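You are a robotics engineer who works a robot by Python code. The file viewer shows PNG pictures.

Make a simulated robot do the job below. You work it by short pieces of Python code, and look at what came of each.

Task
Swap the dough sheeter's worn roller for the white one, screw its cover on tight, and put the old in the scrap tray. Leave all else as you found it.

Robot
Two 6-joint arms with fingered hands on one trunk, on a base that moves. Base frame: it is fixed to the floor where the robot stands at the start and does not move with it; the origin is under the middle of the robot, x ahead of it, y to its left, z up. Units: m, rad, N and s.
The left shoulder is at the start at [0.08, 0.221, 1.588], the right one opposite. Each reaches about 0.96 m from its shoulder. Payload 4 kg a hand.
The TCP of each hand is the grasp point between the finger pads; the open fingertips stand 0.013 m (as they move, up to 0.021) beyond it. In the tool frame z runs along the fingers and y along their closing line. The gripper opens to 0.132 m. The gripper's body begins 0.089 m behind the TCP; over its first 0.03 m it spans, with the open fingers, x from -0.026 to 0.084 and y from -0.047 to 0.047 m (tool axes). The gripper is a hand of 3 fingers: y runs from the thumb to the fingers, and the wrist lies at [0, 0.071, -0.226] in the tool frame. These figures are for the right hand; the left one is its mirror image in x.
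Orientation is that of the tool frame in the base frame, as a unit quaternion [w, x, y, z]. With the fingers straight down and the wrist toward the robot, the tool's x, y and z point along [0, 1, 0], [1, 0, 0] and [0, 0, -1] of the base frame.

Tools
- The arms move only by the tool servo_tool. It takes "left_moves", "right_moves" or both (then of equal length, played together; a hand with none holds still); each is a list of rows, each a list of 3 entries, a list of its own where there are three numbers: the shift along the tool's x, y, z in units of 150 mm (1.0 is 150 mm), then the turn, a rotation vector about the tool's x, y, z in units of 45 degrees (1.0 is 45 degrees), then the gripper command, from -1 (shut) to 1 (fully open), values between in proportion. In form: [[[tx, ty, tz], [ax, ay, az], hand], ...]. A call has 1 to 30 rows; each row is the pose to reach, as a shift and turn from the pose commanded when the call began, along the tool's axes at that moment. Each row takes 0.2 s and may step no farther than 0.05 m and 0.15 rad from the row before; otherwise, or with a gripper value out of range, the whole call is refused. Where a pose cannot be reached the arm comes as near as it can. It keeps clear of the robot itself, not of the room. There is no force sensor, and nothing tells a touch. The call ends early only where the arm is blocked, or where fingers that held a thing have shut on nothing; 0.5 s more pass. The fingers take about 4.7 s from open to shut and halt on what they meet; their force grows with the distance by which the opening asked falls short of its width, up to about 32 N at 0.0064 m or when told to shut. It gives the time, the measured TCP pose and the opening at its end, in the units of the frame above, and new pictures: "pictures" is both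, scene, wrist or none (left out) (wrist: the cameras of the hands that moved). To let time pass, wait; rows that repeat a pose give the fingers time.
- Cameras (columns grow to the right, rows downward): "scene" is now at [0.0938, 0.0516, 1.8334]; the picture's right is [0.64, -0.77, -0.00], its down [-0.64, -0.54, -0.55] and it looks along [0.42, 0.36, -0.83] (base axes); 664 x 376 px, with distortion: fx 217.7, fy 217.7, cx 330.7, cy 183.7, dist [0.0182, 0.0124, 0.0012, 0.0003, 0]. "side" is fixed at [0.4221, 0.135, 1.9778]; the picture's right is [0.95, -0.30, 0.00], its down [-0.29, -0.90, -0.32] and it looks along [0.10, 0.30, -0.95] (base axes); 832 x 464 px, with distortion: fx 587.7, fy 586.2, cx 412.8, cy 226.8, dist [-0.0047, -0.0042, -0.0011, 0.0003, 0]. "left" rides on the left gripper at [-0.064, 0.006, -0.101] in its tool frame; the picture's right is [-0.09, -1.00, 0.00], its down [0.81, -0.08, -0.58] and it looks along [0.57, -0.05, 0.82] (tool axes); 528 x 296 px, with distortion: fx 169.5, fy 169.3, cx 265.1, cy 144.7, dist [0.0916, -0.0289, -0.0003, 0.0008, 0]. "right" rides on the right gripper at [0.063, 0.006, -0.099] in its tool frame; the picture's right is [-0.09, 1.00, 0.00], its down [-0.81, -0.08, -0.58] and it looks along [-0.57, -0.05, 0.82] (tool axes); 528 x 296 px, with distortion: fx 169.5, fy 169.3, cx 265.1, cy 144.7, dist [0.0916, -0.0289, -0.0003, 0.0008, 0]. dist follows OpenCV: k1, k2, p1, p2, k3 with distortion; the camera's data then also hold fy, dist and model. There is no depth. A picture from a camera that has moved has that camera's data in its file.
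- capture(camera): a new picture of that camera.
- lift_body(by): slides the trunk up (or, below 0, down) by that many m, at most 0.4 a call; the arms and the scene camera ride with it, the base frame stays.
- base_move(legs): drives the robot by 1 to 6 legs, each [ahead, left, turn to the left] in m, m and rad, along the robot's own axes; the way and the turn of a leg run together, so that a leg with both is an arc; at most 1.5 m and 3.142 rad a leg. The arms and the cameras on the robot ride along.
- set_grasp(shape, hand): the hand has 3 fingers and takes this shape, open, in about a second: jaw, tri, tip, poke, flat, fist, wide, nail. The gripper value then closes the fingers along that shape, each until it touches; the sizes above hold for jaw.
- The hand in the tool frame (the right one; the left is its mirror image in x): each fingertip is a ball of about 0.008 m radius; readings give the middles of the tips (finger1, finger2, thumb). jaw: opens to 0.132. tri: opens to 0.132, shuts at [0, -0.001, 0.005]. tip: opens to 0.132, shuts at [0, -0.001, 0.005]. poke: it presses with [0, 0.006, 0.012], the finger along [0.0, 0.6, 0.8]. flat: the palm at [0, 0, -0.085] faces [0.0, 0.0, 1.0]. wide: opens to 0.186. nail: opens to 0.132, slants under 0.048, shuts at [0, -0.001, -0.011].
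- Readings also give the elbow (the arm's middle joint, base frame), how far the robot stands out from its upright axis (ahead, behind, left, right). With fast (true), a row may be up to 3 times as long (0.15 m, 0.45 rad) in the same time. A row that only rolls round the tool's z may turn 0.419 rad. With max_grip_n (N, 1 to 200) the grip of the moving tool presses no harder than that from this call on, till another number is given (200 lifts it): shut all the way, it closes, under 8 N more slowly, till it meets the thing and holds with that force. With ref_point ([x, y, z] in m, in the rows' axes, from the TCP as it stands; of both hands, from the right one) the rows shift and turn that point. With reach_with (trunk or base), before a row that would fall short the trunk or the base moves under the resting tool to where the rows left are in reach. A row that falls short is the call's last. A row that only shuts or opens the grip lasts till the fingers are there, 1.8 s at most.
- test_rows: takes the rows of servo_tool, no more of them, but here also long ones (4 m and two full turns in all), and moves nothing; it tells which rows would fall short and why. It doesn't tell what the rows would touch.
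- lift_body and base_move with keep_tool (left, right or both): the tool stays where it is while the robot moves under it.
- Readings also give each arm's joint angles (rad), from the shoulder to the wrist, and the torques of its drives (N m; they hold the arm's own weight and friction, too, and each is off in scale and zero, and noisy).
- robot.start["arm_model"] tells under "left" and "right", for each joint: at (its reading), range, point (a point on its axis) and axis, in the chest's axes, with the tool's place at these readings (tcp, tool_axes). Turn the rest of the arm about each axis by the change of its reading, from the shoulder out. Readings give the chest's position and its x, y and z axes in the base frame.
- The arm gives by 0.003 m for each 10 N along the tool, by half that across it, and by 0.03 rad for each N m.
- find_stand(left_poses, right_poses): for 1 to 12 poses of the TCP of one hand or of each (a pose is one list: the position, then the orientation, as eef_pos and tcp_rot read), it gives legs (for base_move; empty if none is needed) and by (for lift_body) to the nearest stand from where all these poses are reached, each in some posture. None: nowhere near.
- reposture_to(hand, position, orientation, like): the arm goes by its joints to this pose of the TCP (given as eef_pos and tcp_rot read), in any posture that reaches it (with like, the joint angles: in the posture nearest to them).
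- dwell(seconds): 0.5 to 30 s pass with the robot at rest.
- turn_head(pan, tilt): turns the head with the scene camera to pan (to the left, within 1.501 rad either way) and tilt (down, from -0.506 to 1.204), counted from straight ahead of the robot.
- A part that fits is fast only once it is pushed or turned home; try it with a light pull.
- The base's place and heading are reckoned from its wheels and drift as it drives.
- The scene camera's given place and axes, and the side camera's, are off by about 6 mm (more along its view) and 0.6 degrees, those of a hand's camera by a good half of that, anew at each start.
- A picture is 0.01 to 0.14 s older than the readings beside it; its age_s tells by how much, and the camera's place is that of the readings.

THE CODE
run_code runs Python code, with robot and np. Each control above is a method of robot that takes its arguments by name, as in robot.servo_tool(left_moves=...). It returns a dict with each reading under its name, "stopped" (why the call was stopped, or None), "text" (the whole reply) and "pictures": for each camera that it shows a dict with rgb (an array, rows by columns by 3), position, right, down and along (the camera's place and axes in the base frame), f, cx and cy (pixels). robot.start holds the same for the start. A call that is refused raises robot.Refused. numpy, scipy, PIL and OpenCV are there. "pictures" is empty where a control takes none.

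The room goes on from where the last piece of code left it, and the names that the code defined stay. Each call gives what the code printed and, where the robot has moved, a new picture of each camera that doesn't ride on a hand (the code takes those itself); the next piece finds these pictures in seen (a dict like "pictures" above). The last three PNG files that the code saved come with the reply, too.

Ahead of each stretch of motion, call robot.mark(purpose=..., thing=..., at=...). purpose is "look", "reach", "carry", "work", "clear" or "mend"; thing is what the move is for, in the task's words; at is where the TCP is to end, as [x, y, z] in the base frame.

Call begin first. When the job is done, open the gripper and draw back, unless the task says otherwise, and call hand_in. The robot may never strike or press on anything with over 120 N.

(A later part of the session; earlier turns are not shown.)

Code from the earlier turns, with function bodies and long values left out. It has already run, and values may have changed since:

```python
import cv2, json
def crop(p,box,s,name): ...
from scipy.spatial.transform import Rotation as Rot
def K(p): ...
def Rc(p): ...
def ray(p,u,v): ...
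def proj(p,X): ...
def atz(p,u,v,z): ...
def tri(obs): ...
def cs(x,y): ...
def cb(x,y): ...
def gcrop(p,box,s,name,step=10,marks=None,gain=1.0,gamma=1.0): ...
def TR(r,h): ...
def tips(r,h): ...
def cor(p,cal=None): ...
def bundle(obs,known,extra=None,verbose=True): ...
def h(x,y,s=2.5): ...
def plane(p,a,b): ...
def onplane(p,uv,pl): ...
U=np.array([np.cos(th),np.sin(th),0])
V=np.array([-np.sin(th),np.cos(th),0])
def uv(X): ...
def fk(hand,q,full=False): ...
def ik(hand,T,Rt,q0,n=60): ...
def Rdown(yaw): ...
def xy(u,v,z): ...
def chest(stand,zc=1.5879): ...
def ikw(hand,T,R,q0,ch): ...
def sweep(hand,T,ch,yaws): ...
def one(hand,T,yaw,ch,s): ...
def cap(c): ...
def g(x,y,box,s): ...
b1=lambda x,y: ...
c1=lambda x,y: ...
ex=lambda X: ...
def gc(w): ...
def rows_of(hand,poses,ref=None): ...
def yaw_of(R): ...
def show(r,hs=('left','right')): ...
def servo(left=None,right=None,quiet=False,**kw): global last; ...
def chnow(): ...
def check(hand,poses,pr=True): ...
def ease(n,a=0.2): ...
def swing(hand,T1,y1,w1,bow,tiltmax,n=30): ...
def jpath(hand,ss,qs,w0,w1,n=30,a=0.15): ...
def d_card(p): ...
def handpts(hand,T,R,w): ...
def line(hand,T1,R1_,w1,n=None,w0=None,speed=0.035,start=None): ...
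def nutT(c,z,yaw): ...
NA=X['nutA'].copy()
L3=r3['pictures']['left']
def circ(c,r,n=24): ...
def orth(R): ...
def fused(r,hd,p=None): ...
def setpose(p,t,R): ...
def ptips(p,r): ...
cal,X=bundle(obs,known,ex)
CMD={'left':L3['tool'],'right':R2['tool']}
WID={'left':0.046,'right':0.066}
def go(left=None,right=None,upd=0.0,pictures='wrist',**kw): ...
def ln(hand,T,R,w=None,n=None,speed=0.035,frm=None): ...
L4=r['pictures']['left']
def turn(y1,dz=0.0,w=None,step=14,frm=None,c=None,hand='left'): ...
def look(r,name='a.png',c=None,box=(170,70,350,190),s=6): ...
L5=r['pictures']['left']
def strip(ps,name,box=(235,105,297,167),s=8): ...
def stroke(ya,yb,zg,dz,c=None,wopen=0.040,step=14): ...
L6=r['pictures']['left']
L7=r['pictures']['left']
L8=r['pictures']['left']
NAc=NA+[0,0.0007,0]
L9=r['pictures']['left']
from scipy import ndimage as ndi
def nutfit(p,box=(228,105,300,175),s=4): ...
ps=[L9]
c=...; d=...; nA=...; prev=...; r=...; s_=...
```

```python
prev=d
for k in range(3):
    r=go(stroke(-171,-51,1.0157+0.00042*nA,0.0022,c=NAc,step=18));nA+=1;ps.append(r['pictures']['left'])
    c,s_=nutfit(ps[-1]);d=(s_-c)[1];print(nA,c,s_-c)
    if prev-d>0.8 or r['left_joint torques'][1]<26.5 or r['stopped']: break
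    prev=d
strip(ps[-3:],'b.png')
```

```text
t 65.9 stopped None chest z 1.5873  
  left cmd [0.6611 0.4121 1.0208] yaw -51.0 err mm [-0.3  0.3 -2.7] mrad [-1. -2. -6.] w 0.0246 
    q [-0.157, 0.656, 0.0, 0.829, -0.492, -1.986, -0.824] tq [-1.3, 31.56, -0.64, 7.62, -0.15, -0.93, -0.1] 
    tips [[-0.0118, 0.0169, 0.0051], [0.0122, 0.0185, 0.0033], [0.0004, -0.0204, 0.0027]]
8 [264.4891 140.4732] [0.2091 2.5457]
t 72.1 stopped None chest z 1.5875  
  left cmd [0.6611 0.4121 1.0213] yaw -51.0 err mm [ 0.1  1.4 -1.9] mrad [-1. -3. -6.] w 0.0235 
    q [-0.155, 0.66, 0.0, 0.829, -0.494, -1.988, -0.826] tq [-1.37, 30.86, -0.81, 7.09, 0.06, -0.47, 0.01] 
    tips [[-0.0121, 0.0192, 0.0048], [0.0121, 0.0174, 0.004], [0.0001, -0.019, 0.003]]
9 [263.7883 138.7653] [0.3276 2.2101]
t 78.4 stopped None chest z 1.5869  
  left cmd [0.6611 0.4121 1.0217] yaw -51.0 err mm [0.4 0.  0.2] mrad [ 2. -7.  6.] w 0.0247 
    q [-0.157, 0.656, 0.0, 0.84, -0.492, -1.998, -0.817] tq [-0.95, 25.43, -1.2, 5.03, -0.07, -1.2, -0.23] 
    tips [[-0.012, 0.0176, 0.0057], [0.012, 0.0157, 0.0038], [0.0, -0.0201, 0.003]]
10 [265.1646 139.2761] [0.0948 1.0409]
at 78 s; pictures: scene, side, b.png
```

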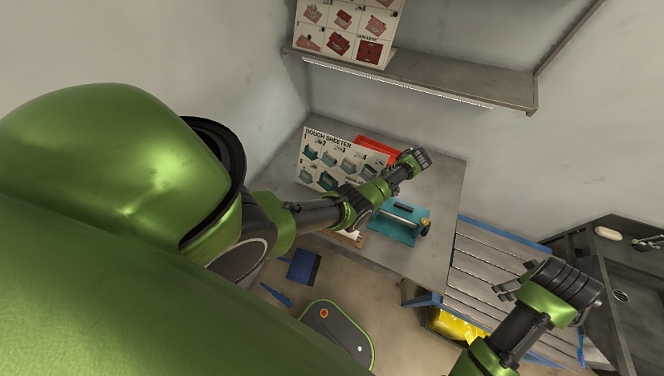

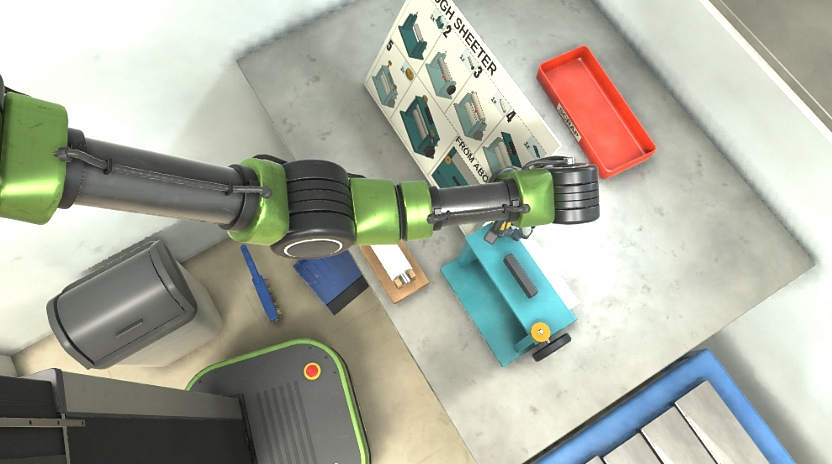

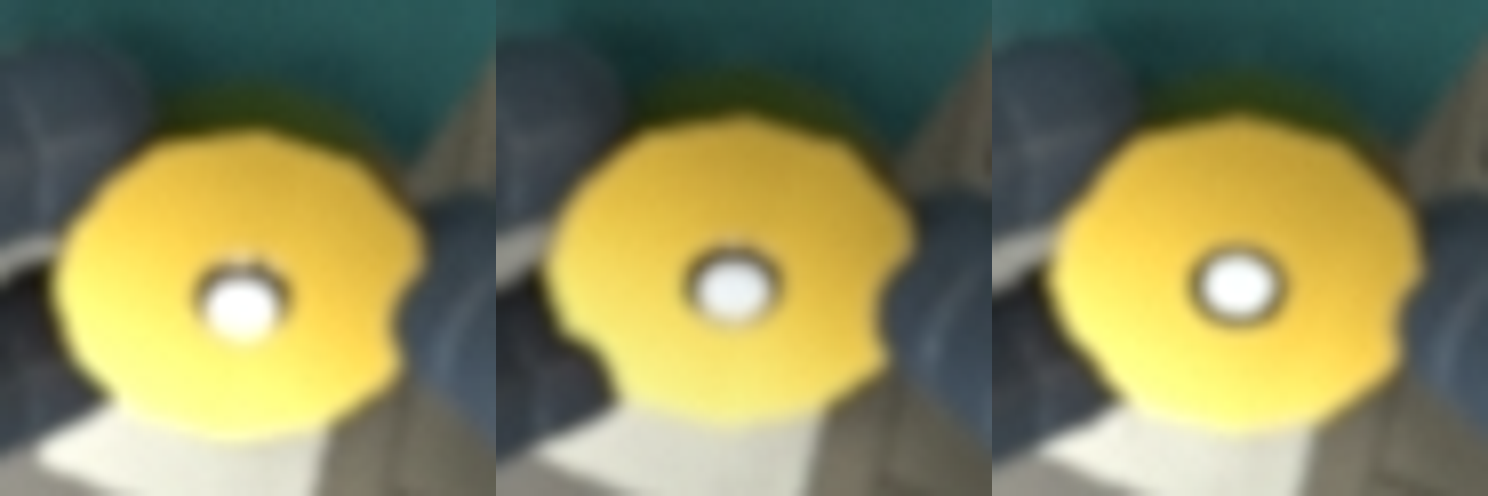

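```python
LA_free=ps[-1];A_free=(CMD['left'][0].copy(),CMD['left'][1].copy())
z0=CMD['left'][0][2]
p=[(nutT(NAc,z0+dz,y),Rdown(y),0.0) for dz,y in((.002,-52),(.005,-55),(.009,-59),(.013,-64),(.018,-70),(.024,-77),(.030,-84))]
check('left',p)
robot.mark(purpose='carry',thing='far nut of the cover',at=xy(.652,.33,.875).tolist())
r=go(p);look(r);LA_up=r['pictures']['left'];print(nutfit(LA_up))
```

```text
0 True [0.742 0.237 1.024] 0.002 0.025 [-0.16  0.66  0.    0.85 -0.5  -2.   -0.85]
1 True [0.742 0.237 1.027] 0.003 0.052 [-0.16  0.64  0.    0.88 -0.53 -1.99 -0.9 ]
2 True [0.742 0.237 1.031] 0.004 0.070 [-0.17  0.62  0.    0.92 -0.56 -1.98 -0.98]
3 True [0.742 0.237 1.035] 0.004 0.087 [-0.17  0.6   0.    0.97 -0.6  -1.96 -1.07]
4 True [0.742 0.237 1.04 ] 0.005 0.105 [-0.18  0.58  0.    1.03 -0.63 -1.93 -1.17]
5 True [0.742 0.237 1.046] 0.006 0.122 [-0.19  0.55  0.    1.09 -0.67 -1.89 -1.29]
6 True [0.742 0.237 1.052] 0.006 0.122 [-0.19  0.52  0.    1.15 -0.69 -1.84 -1.41]
t 80.5 stopped None chest z 1.5873  
  left cmd [0.6615 0.4122 1.0517] yaw -84.0 err mm [-0.7  0.5  1.2] mrad [ 1. -5. -1.] w 0.0247 
    q [-0.194, 0.52, 0.0, 1.157, -0.695, -1.838, -1.407] tq [-0.73, 24.09, -1.09, 7.0, -0.52, -0.07, 0.1] 
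    tips [[-0.012, 0.0176, 0.0057], [0.012, 0.0157, 0.0038], [0.0007, -0.0211, 0.0033]]
(array([266.0594, 139.2073]), array([266.7227, 149.1361]))
at 81 s; pictures: scene, side, a.png
```

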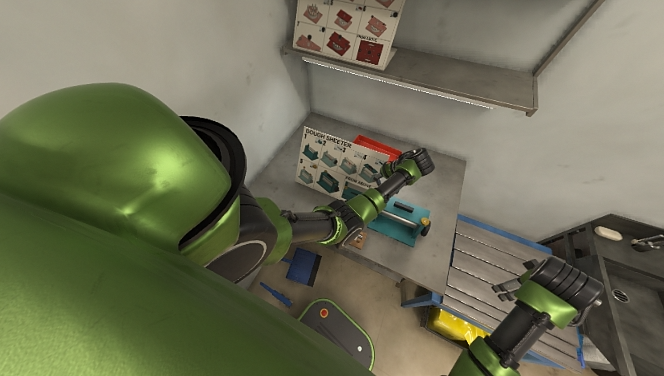

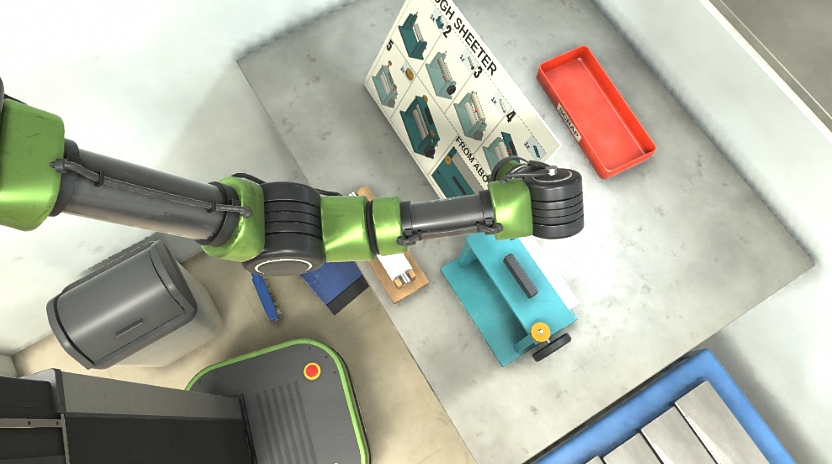

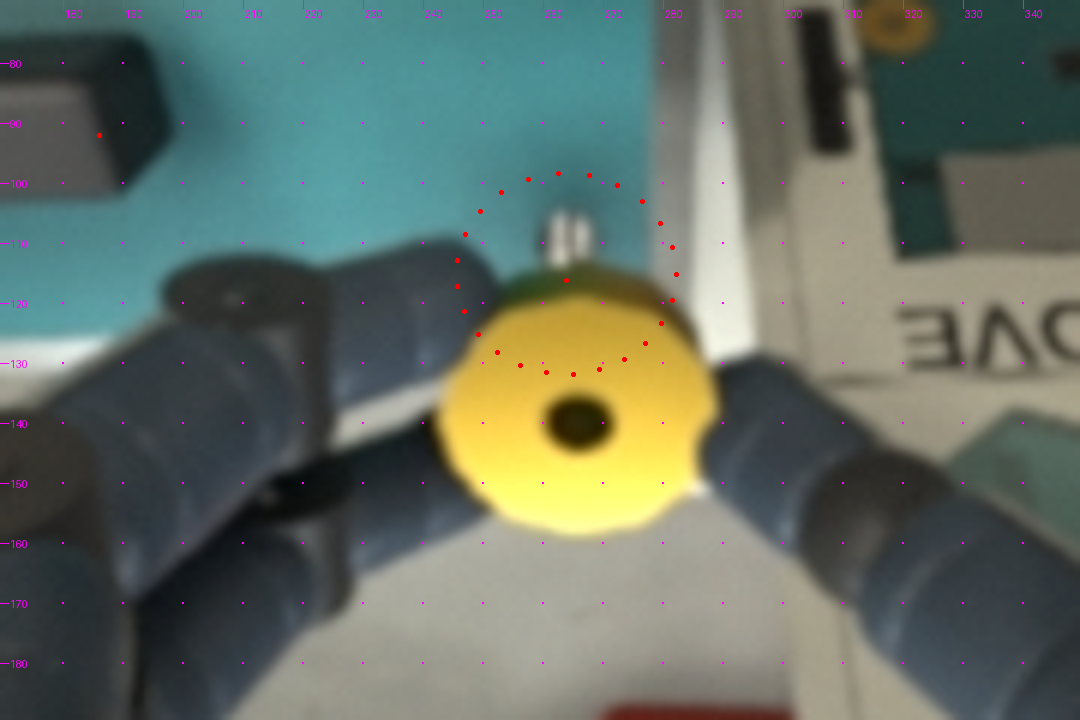

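```python
from scipy.interpolate import BSpline
def cyaw(hand):
    y=yaw_of(CMD[hand][1]);return y-360 if hand=='left' and y>90 else (y+360 if hand=='right' and y<-90 else y)
def flow(hand,wps,speed=0.035,n=None,a=0.22,frm=None):
    s0=frm if frm is not None else (CMD[hand][0],cyaw(hand),WID[hand])
    c=np.array([[*T,y,w] for T,y,w in [s0]+wps],float);k=min(2,len(c)-1)
    kn=np.r_[[0]*k,np.linspace(0,1,len(c)-k+1),[1]*k];tt=np.linspace(0,1,600);Q=BSpline(kn,c,k)(tt);D=np.diff(Q,axis=0)
    cost=np.r_[0,np.cumsum(np.maximum(np.linalg.norm(D[:,:3],axis=1)/speed,np.abs(D[:,3])/8.2)+1e-9)]
    if n is None:n=max(2,int(np.ceil(cost[-1]/(1-a))))
    Z=BSpline(kn,c,k)(np.interp(ease(n,a)*cost[-1],cost,tt));return [(z[:3],Rdown(z[3]),z[4]) for z in Z]
def d_box(p,lo,hi):
    p=np.atleast_2d(p);q=np.stack([p@U,p@V,p[:,2]],1);return np.linalg.norm(np.maximum(0,np.maximum(np.array(lo)-q,q-np.array(hi))),axis=1)
def dense(hand,T,R,w):
    sx=1 if hand=='right' else -1;y=max(w,.025)/2+0.018;L=[]
    for x in(-.024,0,.024):
        for s in(-1,0,1):
            for z in np.linspace(.013,-.12,8): L.append([x,s*np.interp(-z,[-.013,.04,.09],[y,max(y+.008,.052),.047]),z])
    L+=[[sx*.084,yy,z] for yy in(-.015,.025) for z in(-.089,-.12)]+[[x,yy,-.16] for x in(-.04,0,.04) for yy in(-.03,.07)]
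    return T+np.array(L)@R.T
def clear(hand,p):
    H=np.vstack([dense(hand,*a) for a in p]);print('rows',len(p),'card %.3f sheeter %.3f cradle %.3f'%(d_card(H).min(),d_box(H,(.676,.032,.86),(.756,.249,1.001)).min(),d_box(H,(.535,.25,.86),(.58,.465,.93)).min()));check(hand,p,False)
PA=xy(.655,.43,0);PB=xy(.655,.355,0);Z=np.array([0,0,1.])
p=flow('left',[(xy(.69,.28,1.06),-100,0),(xy(.65,.43,1.0),-125,0),(PA+Z*.93,-130,0),(PA+Z*.884,-130,0)],speed=.04);clear('left',p)
```

```text
rows 11 card 0.013 sheeter 0.037 cradle 0.019
at 81 s; pictures: none, as the robot has not moved
```

```python
print(d_card(dense('left',*CMD['left'],0)).min(),[round(d_card(dense('left',*a)).min(),3) for a in p])
PA=xy(.648,.43,0);PB=xy(.648,.355,0)
p=flow('left',[(xy(.68,.26,1.06),-100,0),(xy(.645,.43,1.0),-120,0),(PA+Z*.93,-125,0),(PA+Z*.884,-125,0)],speed=.04);clear('left',p);print([round(d_card(dense('left',*a)).min(),3) for a in p])
```

```text
0.03472953119572461 [np.float64(0.039), np.float64(0.05), np.float64(0.065), np.float64(0.074), np.float64(0.077), np.float64(0.075), np.float64(0.069), np.float64(0.051), np.float64(0.03), np.float64(0.017), np.float64(0.013)]
rows 12 card 0.019 sheeter 0.033 cradle 0.013
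[np.float64(0.039), np.float64(0.051), np.float64(0.069), np.float64(0.08), np.float64(0.084), np.float64(0.083), np.float64(0.079), np.float64(0.071), np.float64(0.052), np.float64(0.033), np.float64(0.022), np.float64(0.019)]
at 81 s; pictures: none, as the robot has not moved
```

```python
PA=xy(.653,.43,0);PB=xy(.653,.345,0)
p=flow('left',[(xy(.68,.26,1.06),-100,0),(xy(.65,.43,1.0),-116,0),(PA+Z*.93,-120,0),(PA+Z*.881,-120,0)],speed=.04);clear('left',p)
r=go(p);Lp=r['pictures']['left'];print(nutfit(Lp)[0])
gcrop(Lp,(0,0,528,296),2.5,'a.png',step=20,marks=proj(cor(Lp),np.vstack([X[k] for k in('cardBR','board2','board4','baseNL','covNL','rollEndL','rollEndR','board1')])),gain=1.1)
```

```text
rows 12 card 0.014 sheeter 0.033 cradle 0.020
t 83.5 stopped None chest z 1.5862  
  left cmd [0.5276 0.577  0.881 ] yaw -120.0 err mm [ 1.9 -1.  -2.4] mrad [-5.  0. -5.] w 0.0246 
    q [0.169, 0.058, 0.0, 1.3, -0.637, -0.967, -2.002] tq [0.04, 13.48, -1.09, 6.42, -0.45, 0.18, 0.15] 
    tips [[-0.0119, 0.0175, 0.0052], [0.012, 0.0157, 0.0038], [0.0007, -0.0211, 0.0033]]
[265.3026 139.1489]
at 83 s; pictures: scene, side, a.png
```

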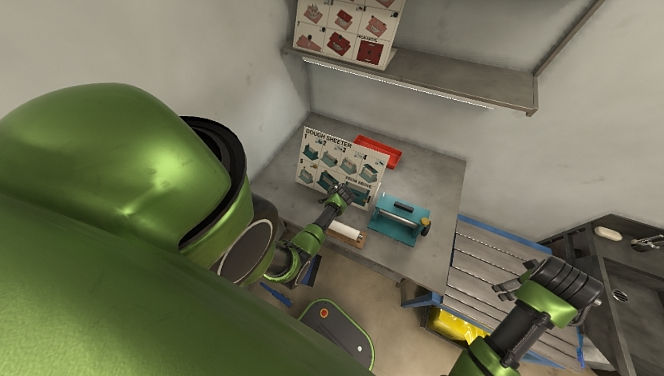

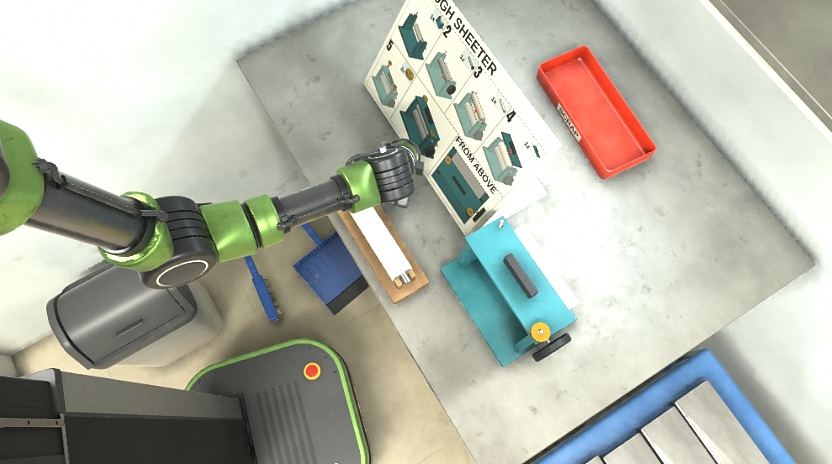

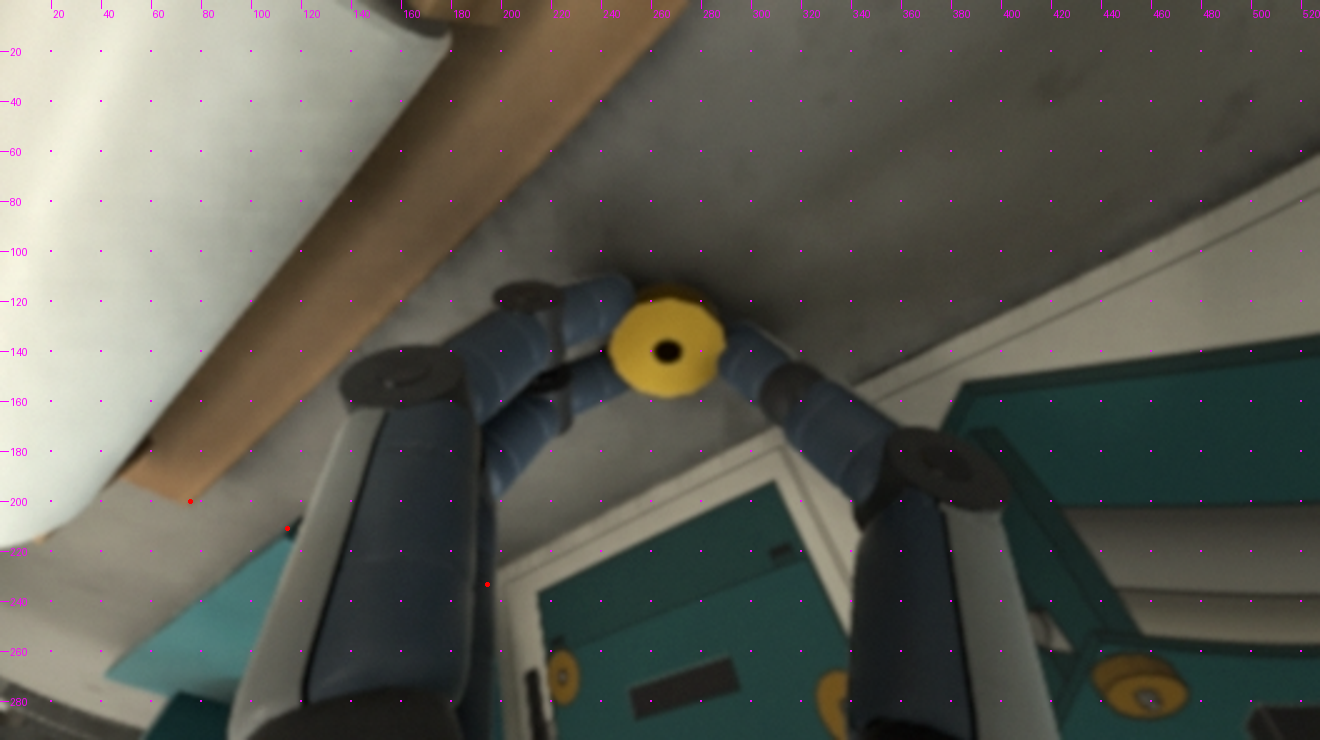

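```python
r=go(ln('left',PA+Z*.875,Rdown(-120),n=3));Lp2=r['pictures']['left'];print(nutfit(Lp2)[0])
strip([Lp,Lp2],'b.png',box=(215,85,315,175),s=6)
```

```text
t 84.3 stopped None chest z 1.5862  
  left cmd [0.5276 0.577  0.875 ] yaw -120.0 err mm [ 0.4 -0.1 -0.4] mrad [-5. -0. -4.] w 0.0246 
    q [0.171, 0.059, 0.0, 1.283, -0.642, -0.955, -1.993] tq [-0.04, 14.43, -0.77, 6.53, -0.48, 0.13, 0.17] 
    tips [[-0.0119, 0.0175, 0.0052], [0.012, 0.0157, 0.0038], [0.0007, -0.0211, 0.0033]]
[264.5519 139.0381]
at 84 s; pictures: scene, side, b.png
```

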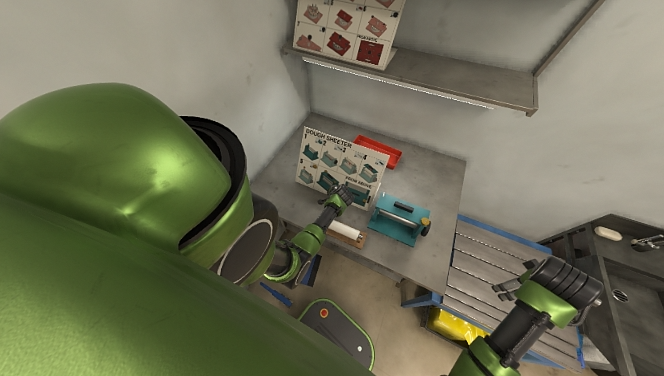

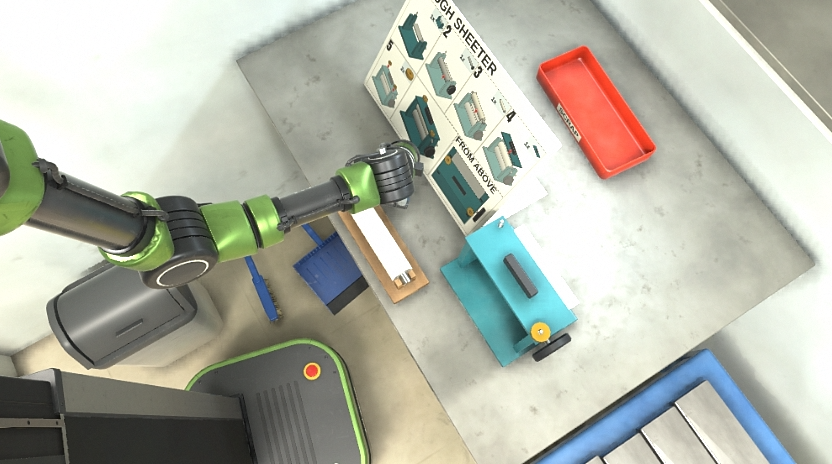

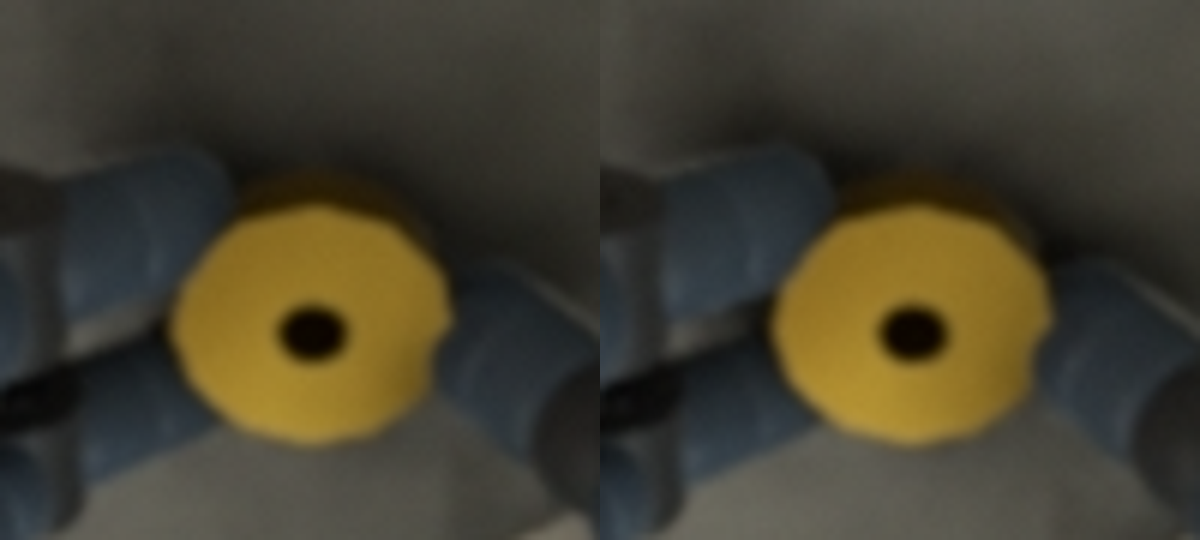

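```python
r=go(ln('left',PA+Z*.8725,Rdown(-120),n=2));Lp3=r['pictures']['left']
strip([Lp2,Lp3],'b.png',box=(215,85,315,175),s=6)
```

```text
t 85.2 stopped None chest z 1.5867  
  left cmd [0.5276 0.577  0.8725] yaw -120.0 err mm [0.9 0.3 0.8] mrad [-1. -2. -4.] w 0.0247 
    q [0.171, 0.065, 0.0, 1.272, -0.646, -0.949, -1.99] tq [-0.09, 11.11, -0.97, 5.04, -0.28, 0.14, 0.24] 
    tips [[-0.012, 0.0163, 0.0043], [0.012, 0.0157, 0.0038], [0.0007, -0.0211, 0.0033]]
at 85 s; pictures: scene, side, b.png
```

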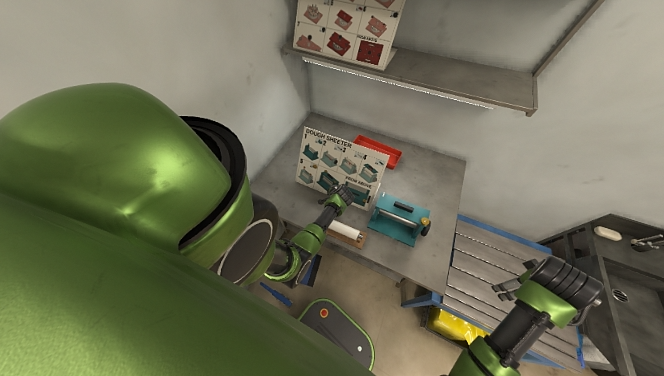

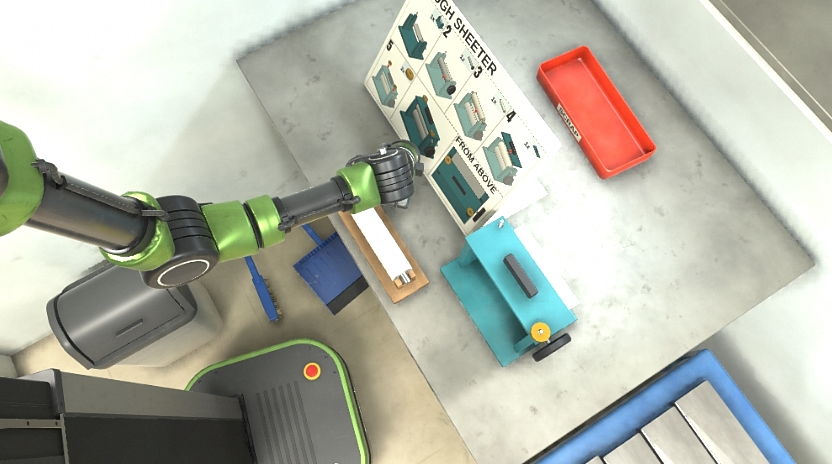

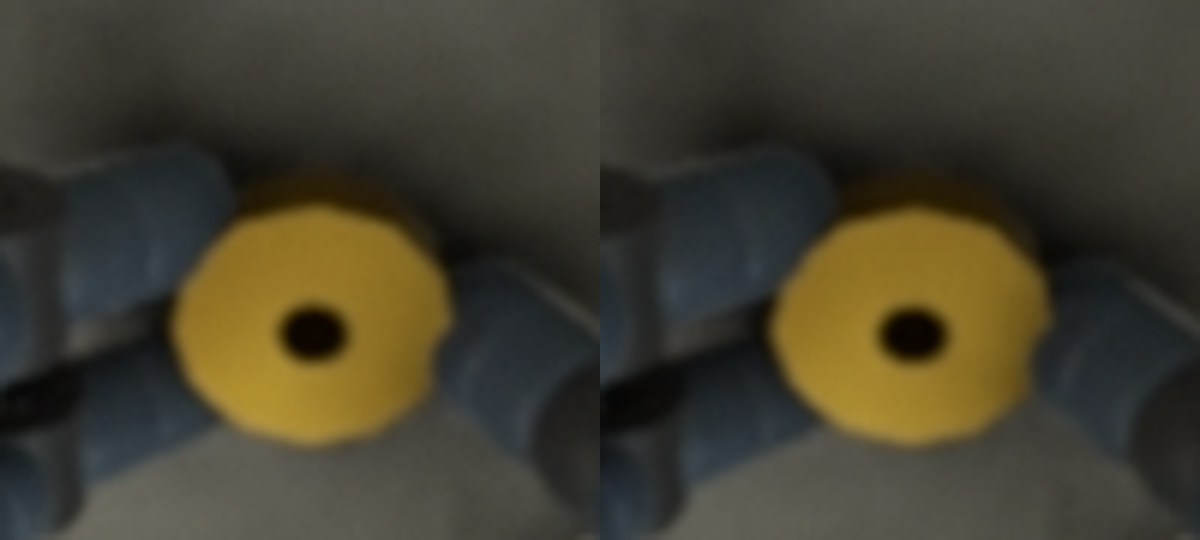

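```python
robot.mark(purpose='clear',thing='far nut of the cover',at=(PA+Z*.8745).tolist())
r=go([(CMD['left'][0],CMD['left'][1],0.042)]);LpA=r['pictures']['left'];print(nutfit(LpA)[0])
NB=X['nutB'].copy();NBc=NB+[0,0.0005,0]
robot.mark(purpose='reach',thing='near nut of the cover',at=[float(NB[0]),float(NB[1]),1.0155])
p=flow('left',[(PA+Z*.95,-120,.044),(xy(.65,.38,1.075),-135,.046),(xy(.685,.07,1.085),-188,.046),(nutT(NBc,1.055,-194),-194,.046),(nutT(NBc,1.032,-194),-194,.046)],speed=.045);clear('left',p)
H=np.vstack([dense('left',*a) for a in p]);print('handle',d_box(H,(.708,.10,1),(.724,.18,1.023)).min(),'studA',d_box(H,(.738,.232,1),(.746,.24,1.023)).min())
r=go(p,upd=0.3);LB0=r['pictures']['left'];look(r,c=X['nutB']);print(nutfit(LB0));strip([Lp3,LpA],'b.png',box=(215,85,315,175),s=6)
```

```text
t 86.9 stopped None chest z 1.5877  
  left cmd [0.5276 0.577  0.8725] yaw -120.0 err mm [ 1.5  0.8 -0.8] mrad [-5. -1. -6.] w 0.0338 
    q [0.171, 0.065, 0.0, 1.271, -0.646, -0.948, -1.988] tq [0.15, 12.18, -0.74, 5.74, -0.22, 0.07, 0.17] 
    tips [[-0.0114, 0.0213, 0.0033], [0.0119, 0.0188, 0.003], [-0.0003, -0.018, -0.0002]]
[262.4182 141.3653]
rows 16 card 0.008 sheeter 0.018 cradle 0.020
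handle 0.032996645698316444 studA 0.0518510074391385
t 90.7 stopped None chest z 1.5872  
  left cmd [0.6574 0.2142 1.032 ] yaw 166.0 err mm [-3.2 -1.5  1.8] mrad [-3. -2. -3.] w 0.0463 
    q [-0.433, 0.386, 0.0, 1.314, -0.143, -1.011, -2.92] tq [-0.15, 21.93, -0.82, 6.9, -0.16, 0.3, 0.17] 
    tips [[-0.012, 0.031, 0.0054], [0.0122, 0.0303, 0.0049], [-0.0001, -0.032, 0.0044]]
(array([267.8146, 126.0122]), array([268.0822, 130.1147]))
at 91 s; pictures: scene, side, a.png, b.png
```

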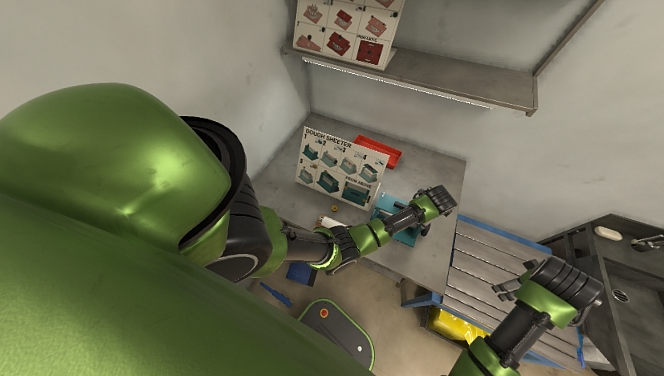

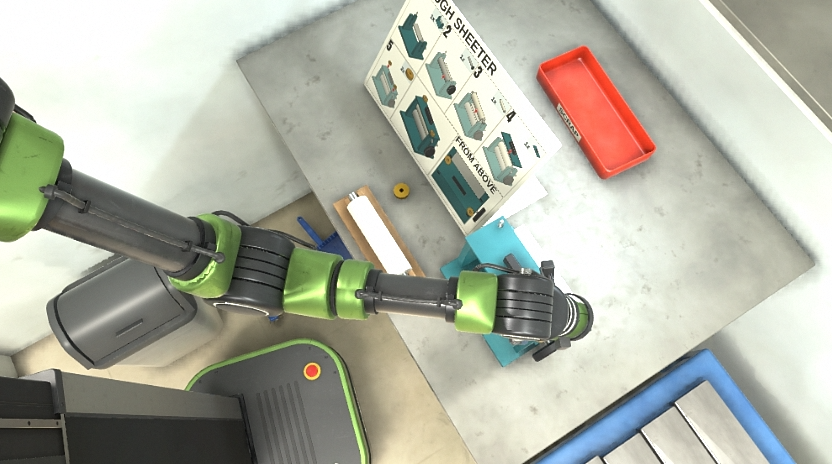

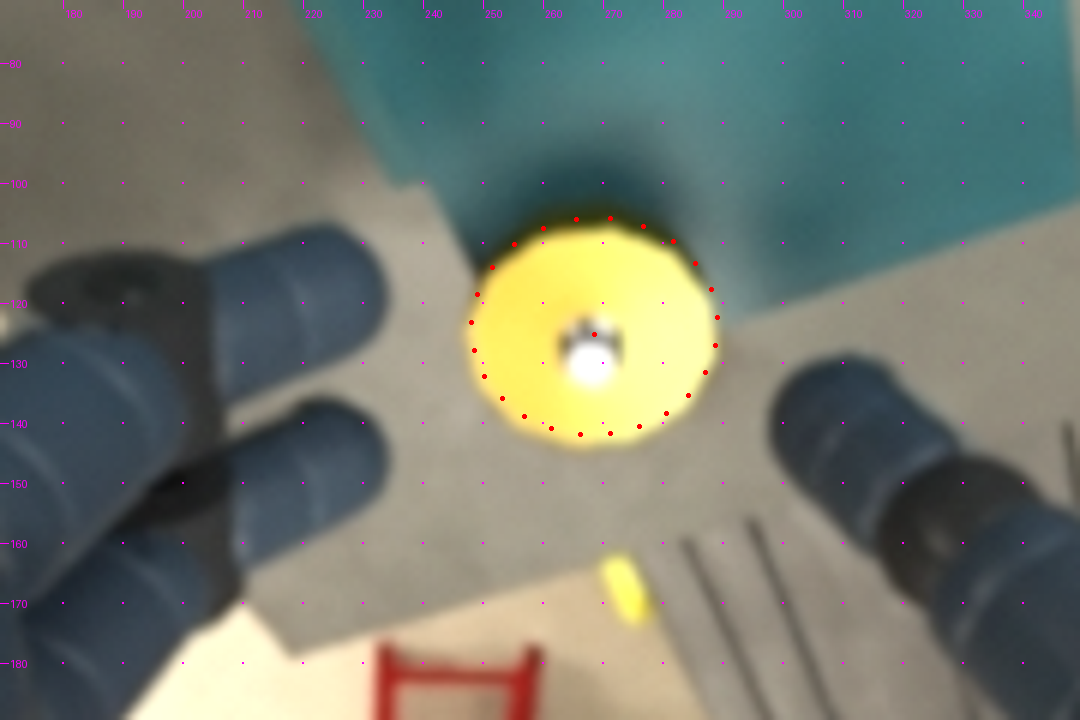

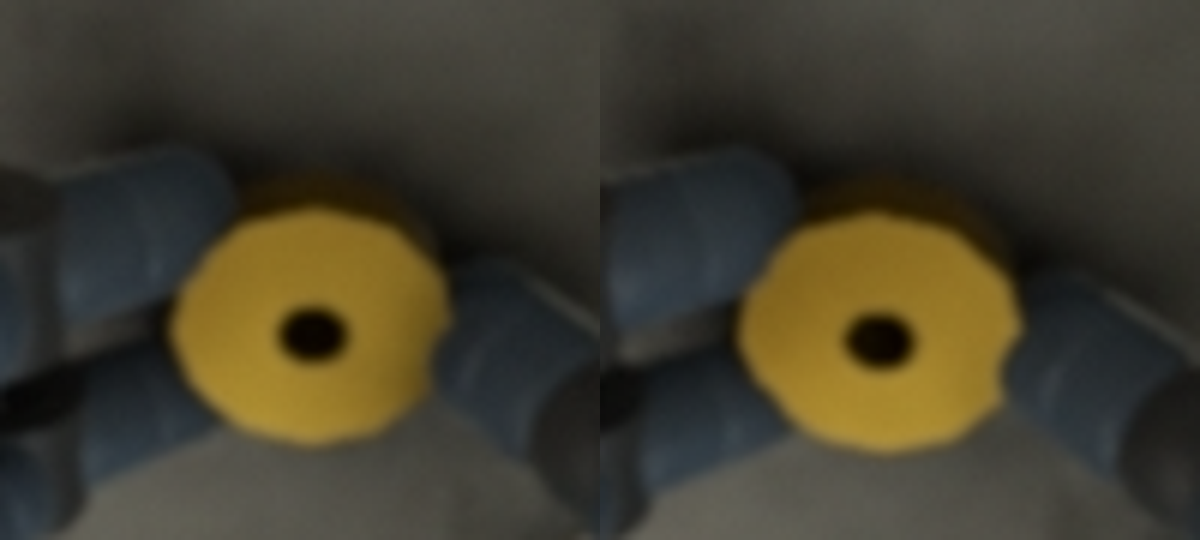

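```python
def sync(hand,r,k=0.6,kr=0.5):
    t,Rm=fused(r,hand);T,R=CMD[hand];CMD[hand]=(T+k*(t-T),Rot.from_rotvec(kr*Rot.from_matrix(Rm@R.T).as_rotvec()).as_matrix()@R)
    if hand in r['pictures']: setpose(r['pictures'][hand],*CMD[hand])
sync('left',r,.7,.6)
def nutpos(p,z):
    c=nutfit(p)[0];q=cor(p);x=atz(q,*c,z)
    for _ in range(3):
        e=proj(q,circ(x,.016,48));m=cv2.moments(e.astype(np.float32));x=atz(q,*(c+proj(q,x)[0]-np.array([m['m10'],m['m01']])/m['m00']),z)
    return x
print(nutpos(L3,1.0147),nutpos(LB0,1.0147),CMD['left'][0],X['nutB'])
NBc=nutpos(LB0,1.0147)
for ya in (-194,-196):
    p=ln('left',nutT(NBc,1.0157,ya),Rdown(ya),n=3);p+=turn(-66,frm=p[-1],step=6)
    print([round(yaw_of(a[1])) for a in p]);print(robot.test_rows(left_moves=rows_of('left',p,CMD['left']))['text'][:400])
_=check('left',p)
```

```text
[0.662  0.4111 1.0147] [0.6564 0.2126 1.0147] [0.6549 0.213  1.0334] [0.6566 0.2139 1.0149]
[166, 166, 166, 167, 169, 173, 178, -176, -171, -165, -159, -153, -147, -142, -136, -130, -124, -118, -113, -107, -101, -95, -89, -84, -78, -73, -69, -67, -66]
left hand would fall short: row 26, 27, 28, 29 (row 26: the arm is stretched; short by 0.003 m and 0.122 rad; the last pose is in reach with the trunk moved by -0.05 m; with reach_with the robot looks for a place from which the rows are in reach)
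left fingertips at the last pose, as now bent (base frame): [[0.659, 0.18, 1.01], [0.681, 0.19, 1.01], [0.645, 0.243, 1.011]]
[165, 165, 164, 165, 167, 171, 176, -178, -172, -166, -160, -155, -149, -143, -137, -131, -125, -119, -113, -107, -102, -96, -90, -84, -78, -73, -69, -67, -66]
left hand would fall short: row 25, 26, 27, 28, 29 (row 25: the arm is stretched; short by 0.001 m and 0.07 rad; the last pose is in reach with the trunk moved by -0.05 m; with reach_with the robot looks for a place from which the rows are in reach)
left fingertips at the last pose, as now bent (base frame): [[0.659, 0.18, 1.01], [0.681, 0.19, 1.01], [0.645, 0.243, 1.011]]
0 True [0.688 0.046 1.028] 0.006 0.008 [-0.43  0.39  0.    1.29 -0.13 -0.99 -2.94]
1 True [0.689 0.045 1.021] 0.007 0.014 [-0.43  0.39  0.    1.26 -0.12 -0.97 -2.95]
2 True [0.689 0.045 1.016] 0.005 0.010 [-0.42  0.4   0.    1.24 -0.11 -0.95 -2.96]
3 True [0.689 0.045 1.016] 0.000 0.013 [-0.43  0.4   0.    1.24 -0.12 -0.95 -2.94]
4 True [0.689 0.045 1.016] 0.000 0.039 [-0.43  0.4   0.    1.24 -0.16 -0.96 -2.89]
5 True [0.689 0.045 1.016] 0.000 0.066 [-0.44  0.4   0.    1.24 -0.21 -0.97 -2.8 ]
6 True [0.689 0.045 1.016] 0.000 0.092 [-0.45  0.41  0.    1.23 -0.29 -0.99 -2.68]
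7 True [0.689 0.045 1.016] 0.000 0.103 [-0.46  0.42  0.    1.21 -0.36 -1.03 -2.55]
8 True [0.689 0.045 1.016] 0.000 0.103 [-0.48  0.43  0.    1.19 -0.43 -1.07 -2.43]
9 True [0.689 0.045 1.016] 0.000 0.103 [-0.49  0.45  0.    1.17 -0.49 -1.11 -2.31]
10 True [0.689 0.045 1.016] 0.000 0.103 [-0.49  0.46  0.    1.15 -0.55 -1.16 -2.2 ]
11 True [0.689 0.045 1.016] 0.000 0.103 [-0.5   0.48  0.    1.12 -0.59 -1.21 -2.09]
12 True [0.689 0.045 1.016] 0.000 0.103 [-0.51  0.5   0.    1.08 -0.63 -1.26 -1.99]
13 True [0.689 0.045 1.016] 0.000 0.103 [-0.52  0.52  0.    1.05 -0.65 -1.31 -1.89]
14 True [0.689 0.045 1.016] 0.000 0.103 [-0.52  0.55  0.    1.01 -0.68 -1.37 -1.79]
15 True [0.689 0.046 1.016] 0.000 0.103 [-0.52  0.57  0.    0.96 -0.69 -1.42 -1.7 ]
16 True [0.689 0.046 1.016] 0.000 0.103 [-0.53  0.6   0.    0.91 -0.7  -1.47 -1.6 ]
17 True [0.689 0.046 1.016] 0.000 0.103 [-0.53  0.63  0.    0.86 -0.7  -1.52 -1.51]
18 True [0.689 0.046 1.016] 0.000 0.103 [-0.52  0.66  0.    0.81 -0.69 -1.57 -1.42]
19 True [0.689 0.046 1.016] 0.000 0.103 [-0.52  0.7   0.    0.74 -0.68 -1.61 -1.32]
20 True [0.689 0.046 1.016] 0.000 0.103 [-0.52  0.74  0.    0.68 -0.66 -1.65 -1.23]
21 True [0.689 0.046 1.016] 0.000 0.103 [-0.52  0.78  0.    0.6  -0.63 -1.68 -1.13]
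22 True [0.689 0.046 1.016] 0.000 0.103 [-0.51  0.82  0.    0.51 -0.6  -1.7  -1.02]
23 True [0.689 0.046 1.016] 0.000 0.103 [-0.5   0.89  0.    0.39 -0.56 -1.7  -0.91]
24 False [0.689 0.046 1.016] 0.000 0.103 [-0.5   0.97  0.    0.21 -0.51 -1.66 -0.79]
25 False [0.688 0.046 1.016] 0.000 0.092 [-0.49  1.04  0.    0.07 -0.46 -1.64 -0.68]
26 False [0.688 0.046 1.016] 0.000 0.066 [-0.49  1.07  0.    0.03 -0.43 -1.64 -0.62]
27 False [0.688 0.046 1.016] 0.000 0.039 [-0.48  1.07  0.    0.03 -0.41 -1.66 -0.6 ]
28 False [0.688 0.046 1.016] 0.000 0.013 [-0.48  1.01  0.    0.15 -0.41 -1.73 -0.61]
at 91 s; pictures: scene, side
```

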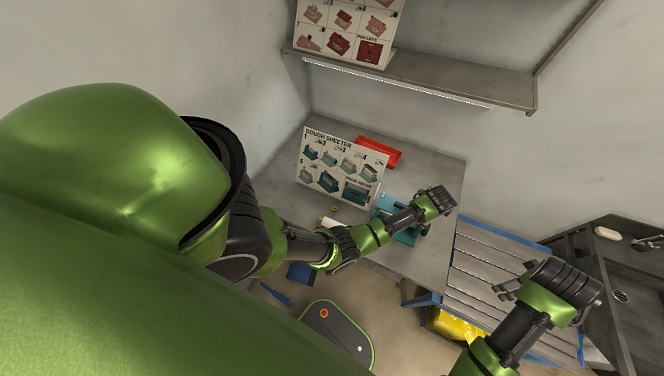

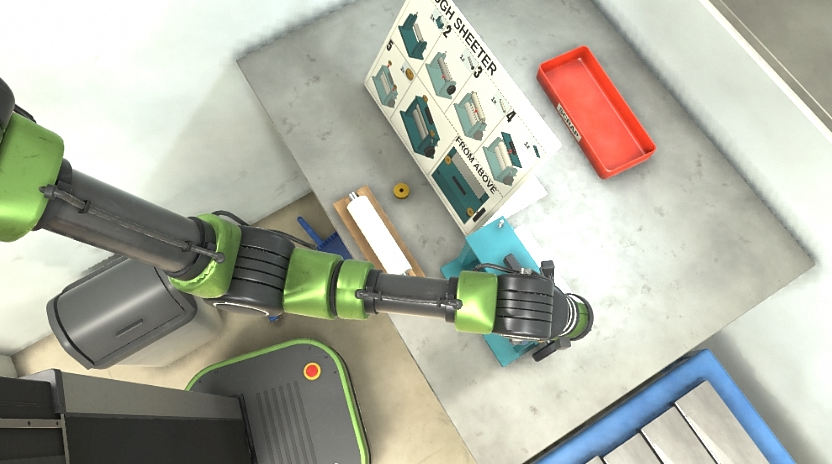

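```python
r=robot.lift_body(by=-0.035,keep_tool='left');last=r;show(r)
def resync(r,hands=('left','right')):
    for hd in hands:
        p=cap(hd);r['pictures'][hd]=p;t,Rm=fused(r,hd);print(hd,'shift',t-CMD[hd][0],Rot.from_matrix(Rm@CMD[hd][1].T).as_rotvec());CMD[hd]=(t,Rm);setpose(p,t,Rm)
resync(r);LB1=r['pictures']['left'];print(nutfit(LB1),nutpos(LB1,1.0147))
p=ln('left',nutT(NBc,1.0157,-194),Rdown(-194),n=3);p+=turn(-54,frm=p[-1],step=6.5,dz=.006)
print([round(yaw_of(a[1])) for a in p]);print(robot.test_rows(left_moves=rows_of('left',p,CMD['left']))['text'][:300])
print(np.array(check('left',p,False)[-8:]))
```

```text
t 91.9 stopped None chest z 1.553
left [0.6552 0.2129 1.0333] uv [0.6874 0.0457] yaw 165.9 z [ 0.0025 -0.0032] w 0.0463 
   q [-0.433, 0.393, 0.0, 1.401, -0.134, -1.103, -2.936] tq [-0.53, 23.15, -0.59, 6.83, -0.16, 0.23, 0.16] 
   tips [[-0.012, 0.031, 0.0054], [0.0122, 0.0303, 0.0049], [-0.0001, -0.032, 0.0044]]
right [ 0.555  -0.0607  1.0865] uv [ 0.5232 -0.195 ] yaw 150.0 z [ 0.0027 -0.0007] w 0.0655 
   q [0.087, 0.07, 0.0, 2.004, -0.279, -1.426, -2.758] tq [1.17, 7.68, 1.21, 5.25, 0.01, 0.39, 0.26] 
   tips [[0.0118, 0.0411, 0.0048], [-0.0117, 0.0404, 0.0049], [-0.0001, -0.0414, 0.0039]]
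left shift [ 0.0013  0.0008 -0.0004] [-0.0006 -0.0012  0.0012]
right shift [ 0.0013  0.0002 -0.0343] [-0.0004 -0.0015  0.0007]
(array([266.6207, 126.7346]), array([267.071 , 130.9223])) [0.6567 0.2131 1.0147]
[166, 166, 166, 167, 169, 173, 179, -175, -168, -162, -156, -149, -143, -137, -130, -124, -118, -111, -105, -99, -92, -86, -80, -73, -67, -61, -57, -55, -54]
every row is in reach
left fingertips at the last pose, as now bent (base frame): [[0.664, 0.181, 1.017], [0.683, 0.195, 1.017], [0.637, 0.239, 1.018]]
[[-0.5086  0.7765  0.      0.7157 -0.5942 -1.8651 -1.0594]
 [-0.5014  0.8119  0.      0.6502 -0.5516 -1.896  -0.9517]
 [-0.4933  0.8491  0.      0.5801 -0.5023 -1.919  -0.8412]
 [-0.4844  0.8893  0.      0.5031 -0.4467 -1.9323 -0.7282]
 [-0.4758  0.93    0.      0.4234 -0.3922 -1.9332 -0.6247]
 [-0.4694  0.9657  0.      0.3521 -0.3505 -1.9229 -0.5487]
 [-0.4654  0.9946  0.      0.2937 -0.3242 -1.9073 -0.501 ]
 [-0.4641  1.014   0.      0.2536 -0.3143 -1.8916 -0.4819]]
at 92 s; pictures: scene, side
```

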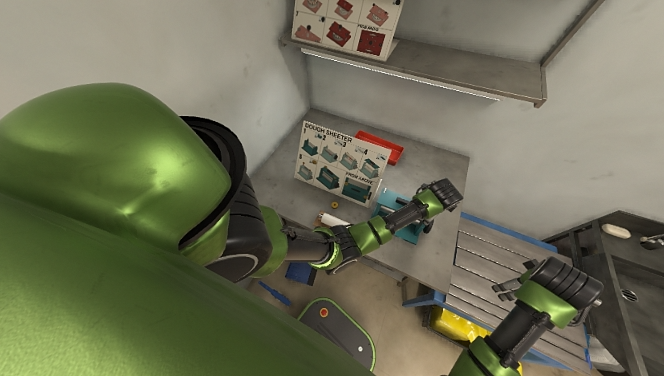

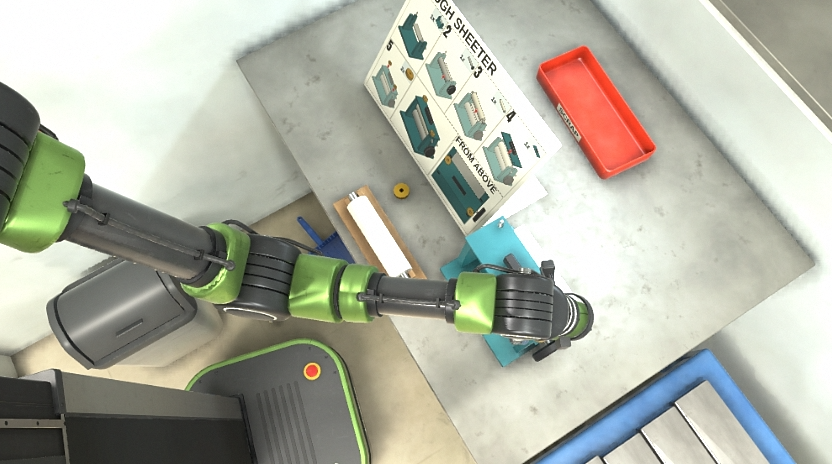

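```python
NBc=nutpos(LB1,1.0147)
p=ln('left',nutT(NBc,1.0154,-194),Rdown(-194),w=.042,n=3);p+=[p[-1],(p[-1][0],p[-1][1],0.0)]
r=go(p);LB2=r['pictures']['left'];print(nutfit(LB2))
if 0.021<r['left_grip_width']<0.029:
    robot.mark(purpose='work',thing='near nut of the cover',at=CMD['left'][0].tolist())
    r=go(turn(-66,dz=.0005,step=12));LB3=r['pictures']['left'];c,s_=nutfit(LB3);print(c,s_-c);strip([L4,LB2,LB3],'b.png')
```

```text
t 94.7 stopped None chest z 1.5534  
  left cmd [0.6575 0.2129 1.0154] yaw 166.0 err mm [-0.3 -1.9 -0.5] mrad [-3.  1.  8.] w 0.0262 
    q [-0.435, 0.396, 0.0, 1.346, -0.145, -1.054, -2.913] tq [0.49, 19.9, -0.89, 6.43, -0.46, -0.19, -0.46] 
    tips [[-0.0125, 0.0229, 0.0053], [0.0119, 0.0152, 0.0041], [-0.0002, -0.0195, 0.0029]]
(array([264.6555, 136.7362]), array([264.9663, 142.063 ]))
t 97.9 stopped None chest z 1.5533  
  left cmd [0.6564 0.2139 1.0159] yaw -66.0 err mm [ 4.   4.  -0.1] mrad [ 0. -7. -2.] w 0.025 
    q [-0.482, 0.902, 0.0, 0.464, -0.443, -1.909, -0.698] tq [-7.37, 29.52, -1.02, 4.52, 1.84, -1.05, -1.15] 
    tips [[-0.0117, 0.0199, 0.0051], [0.0125, 0.0139, 0.0042], [-0.0002, -0.0195, 0.0029]]
[264.6413 135.9173] [0.2783 5.2422]
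at 98 s; pictures: scene, side, b.png
```

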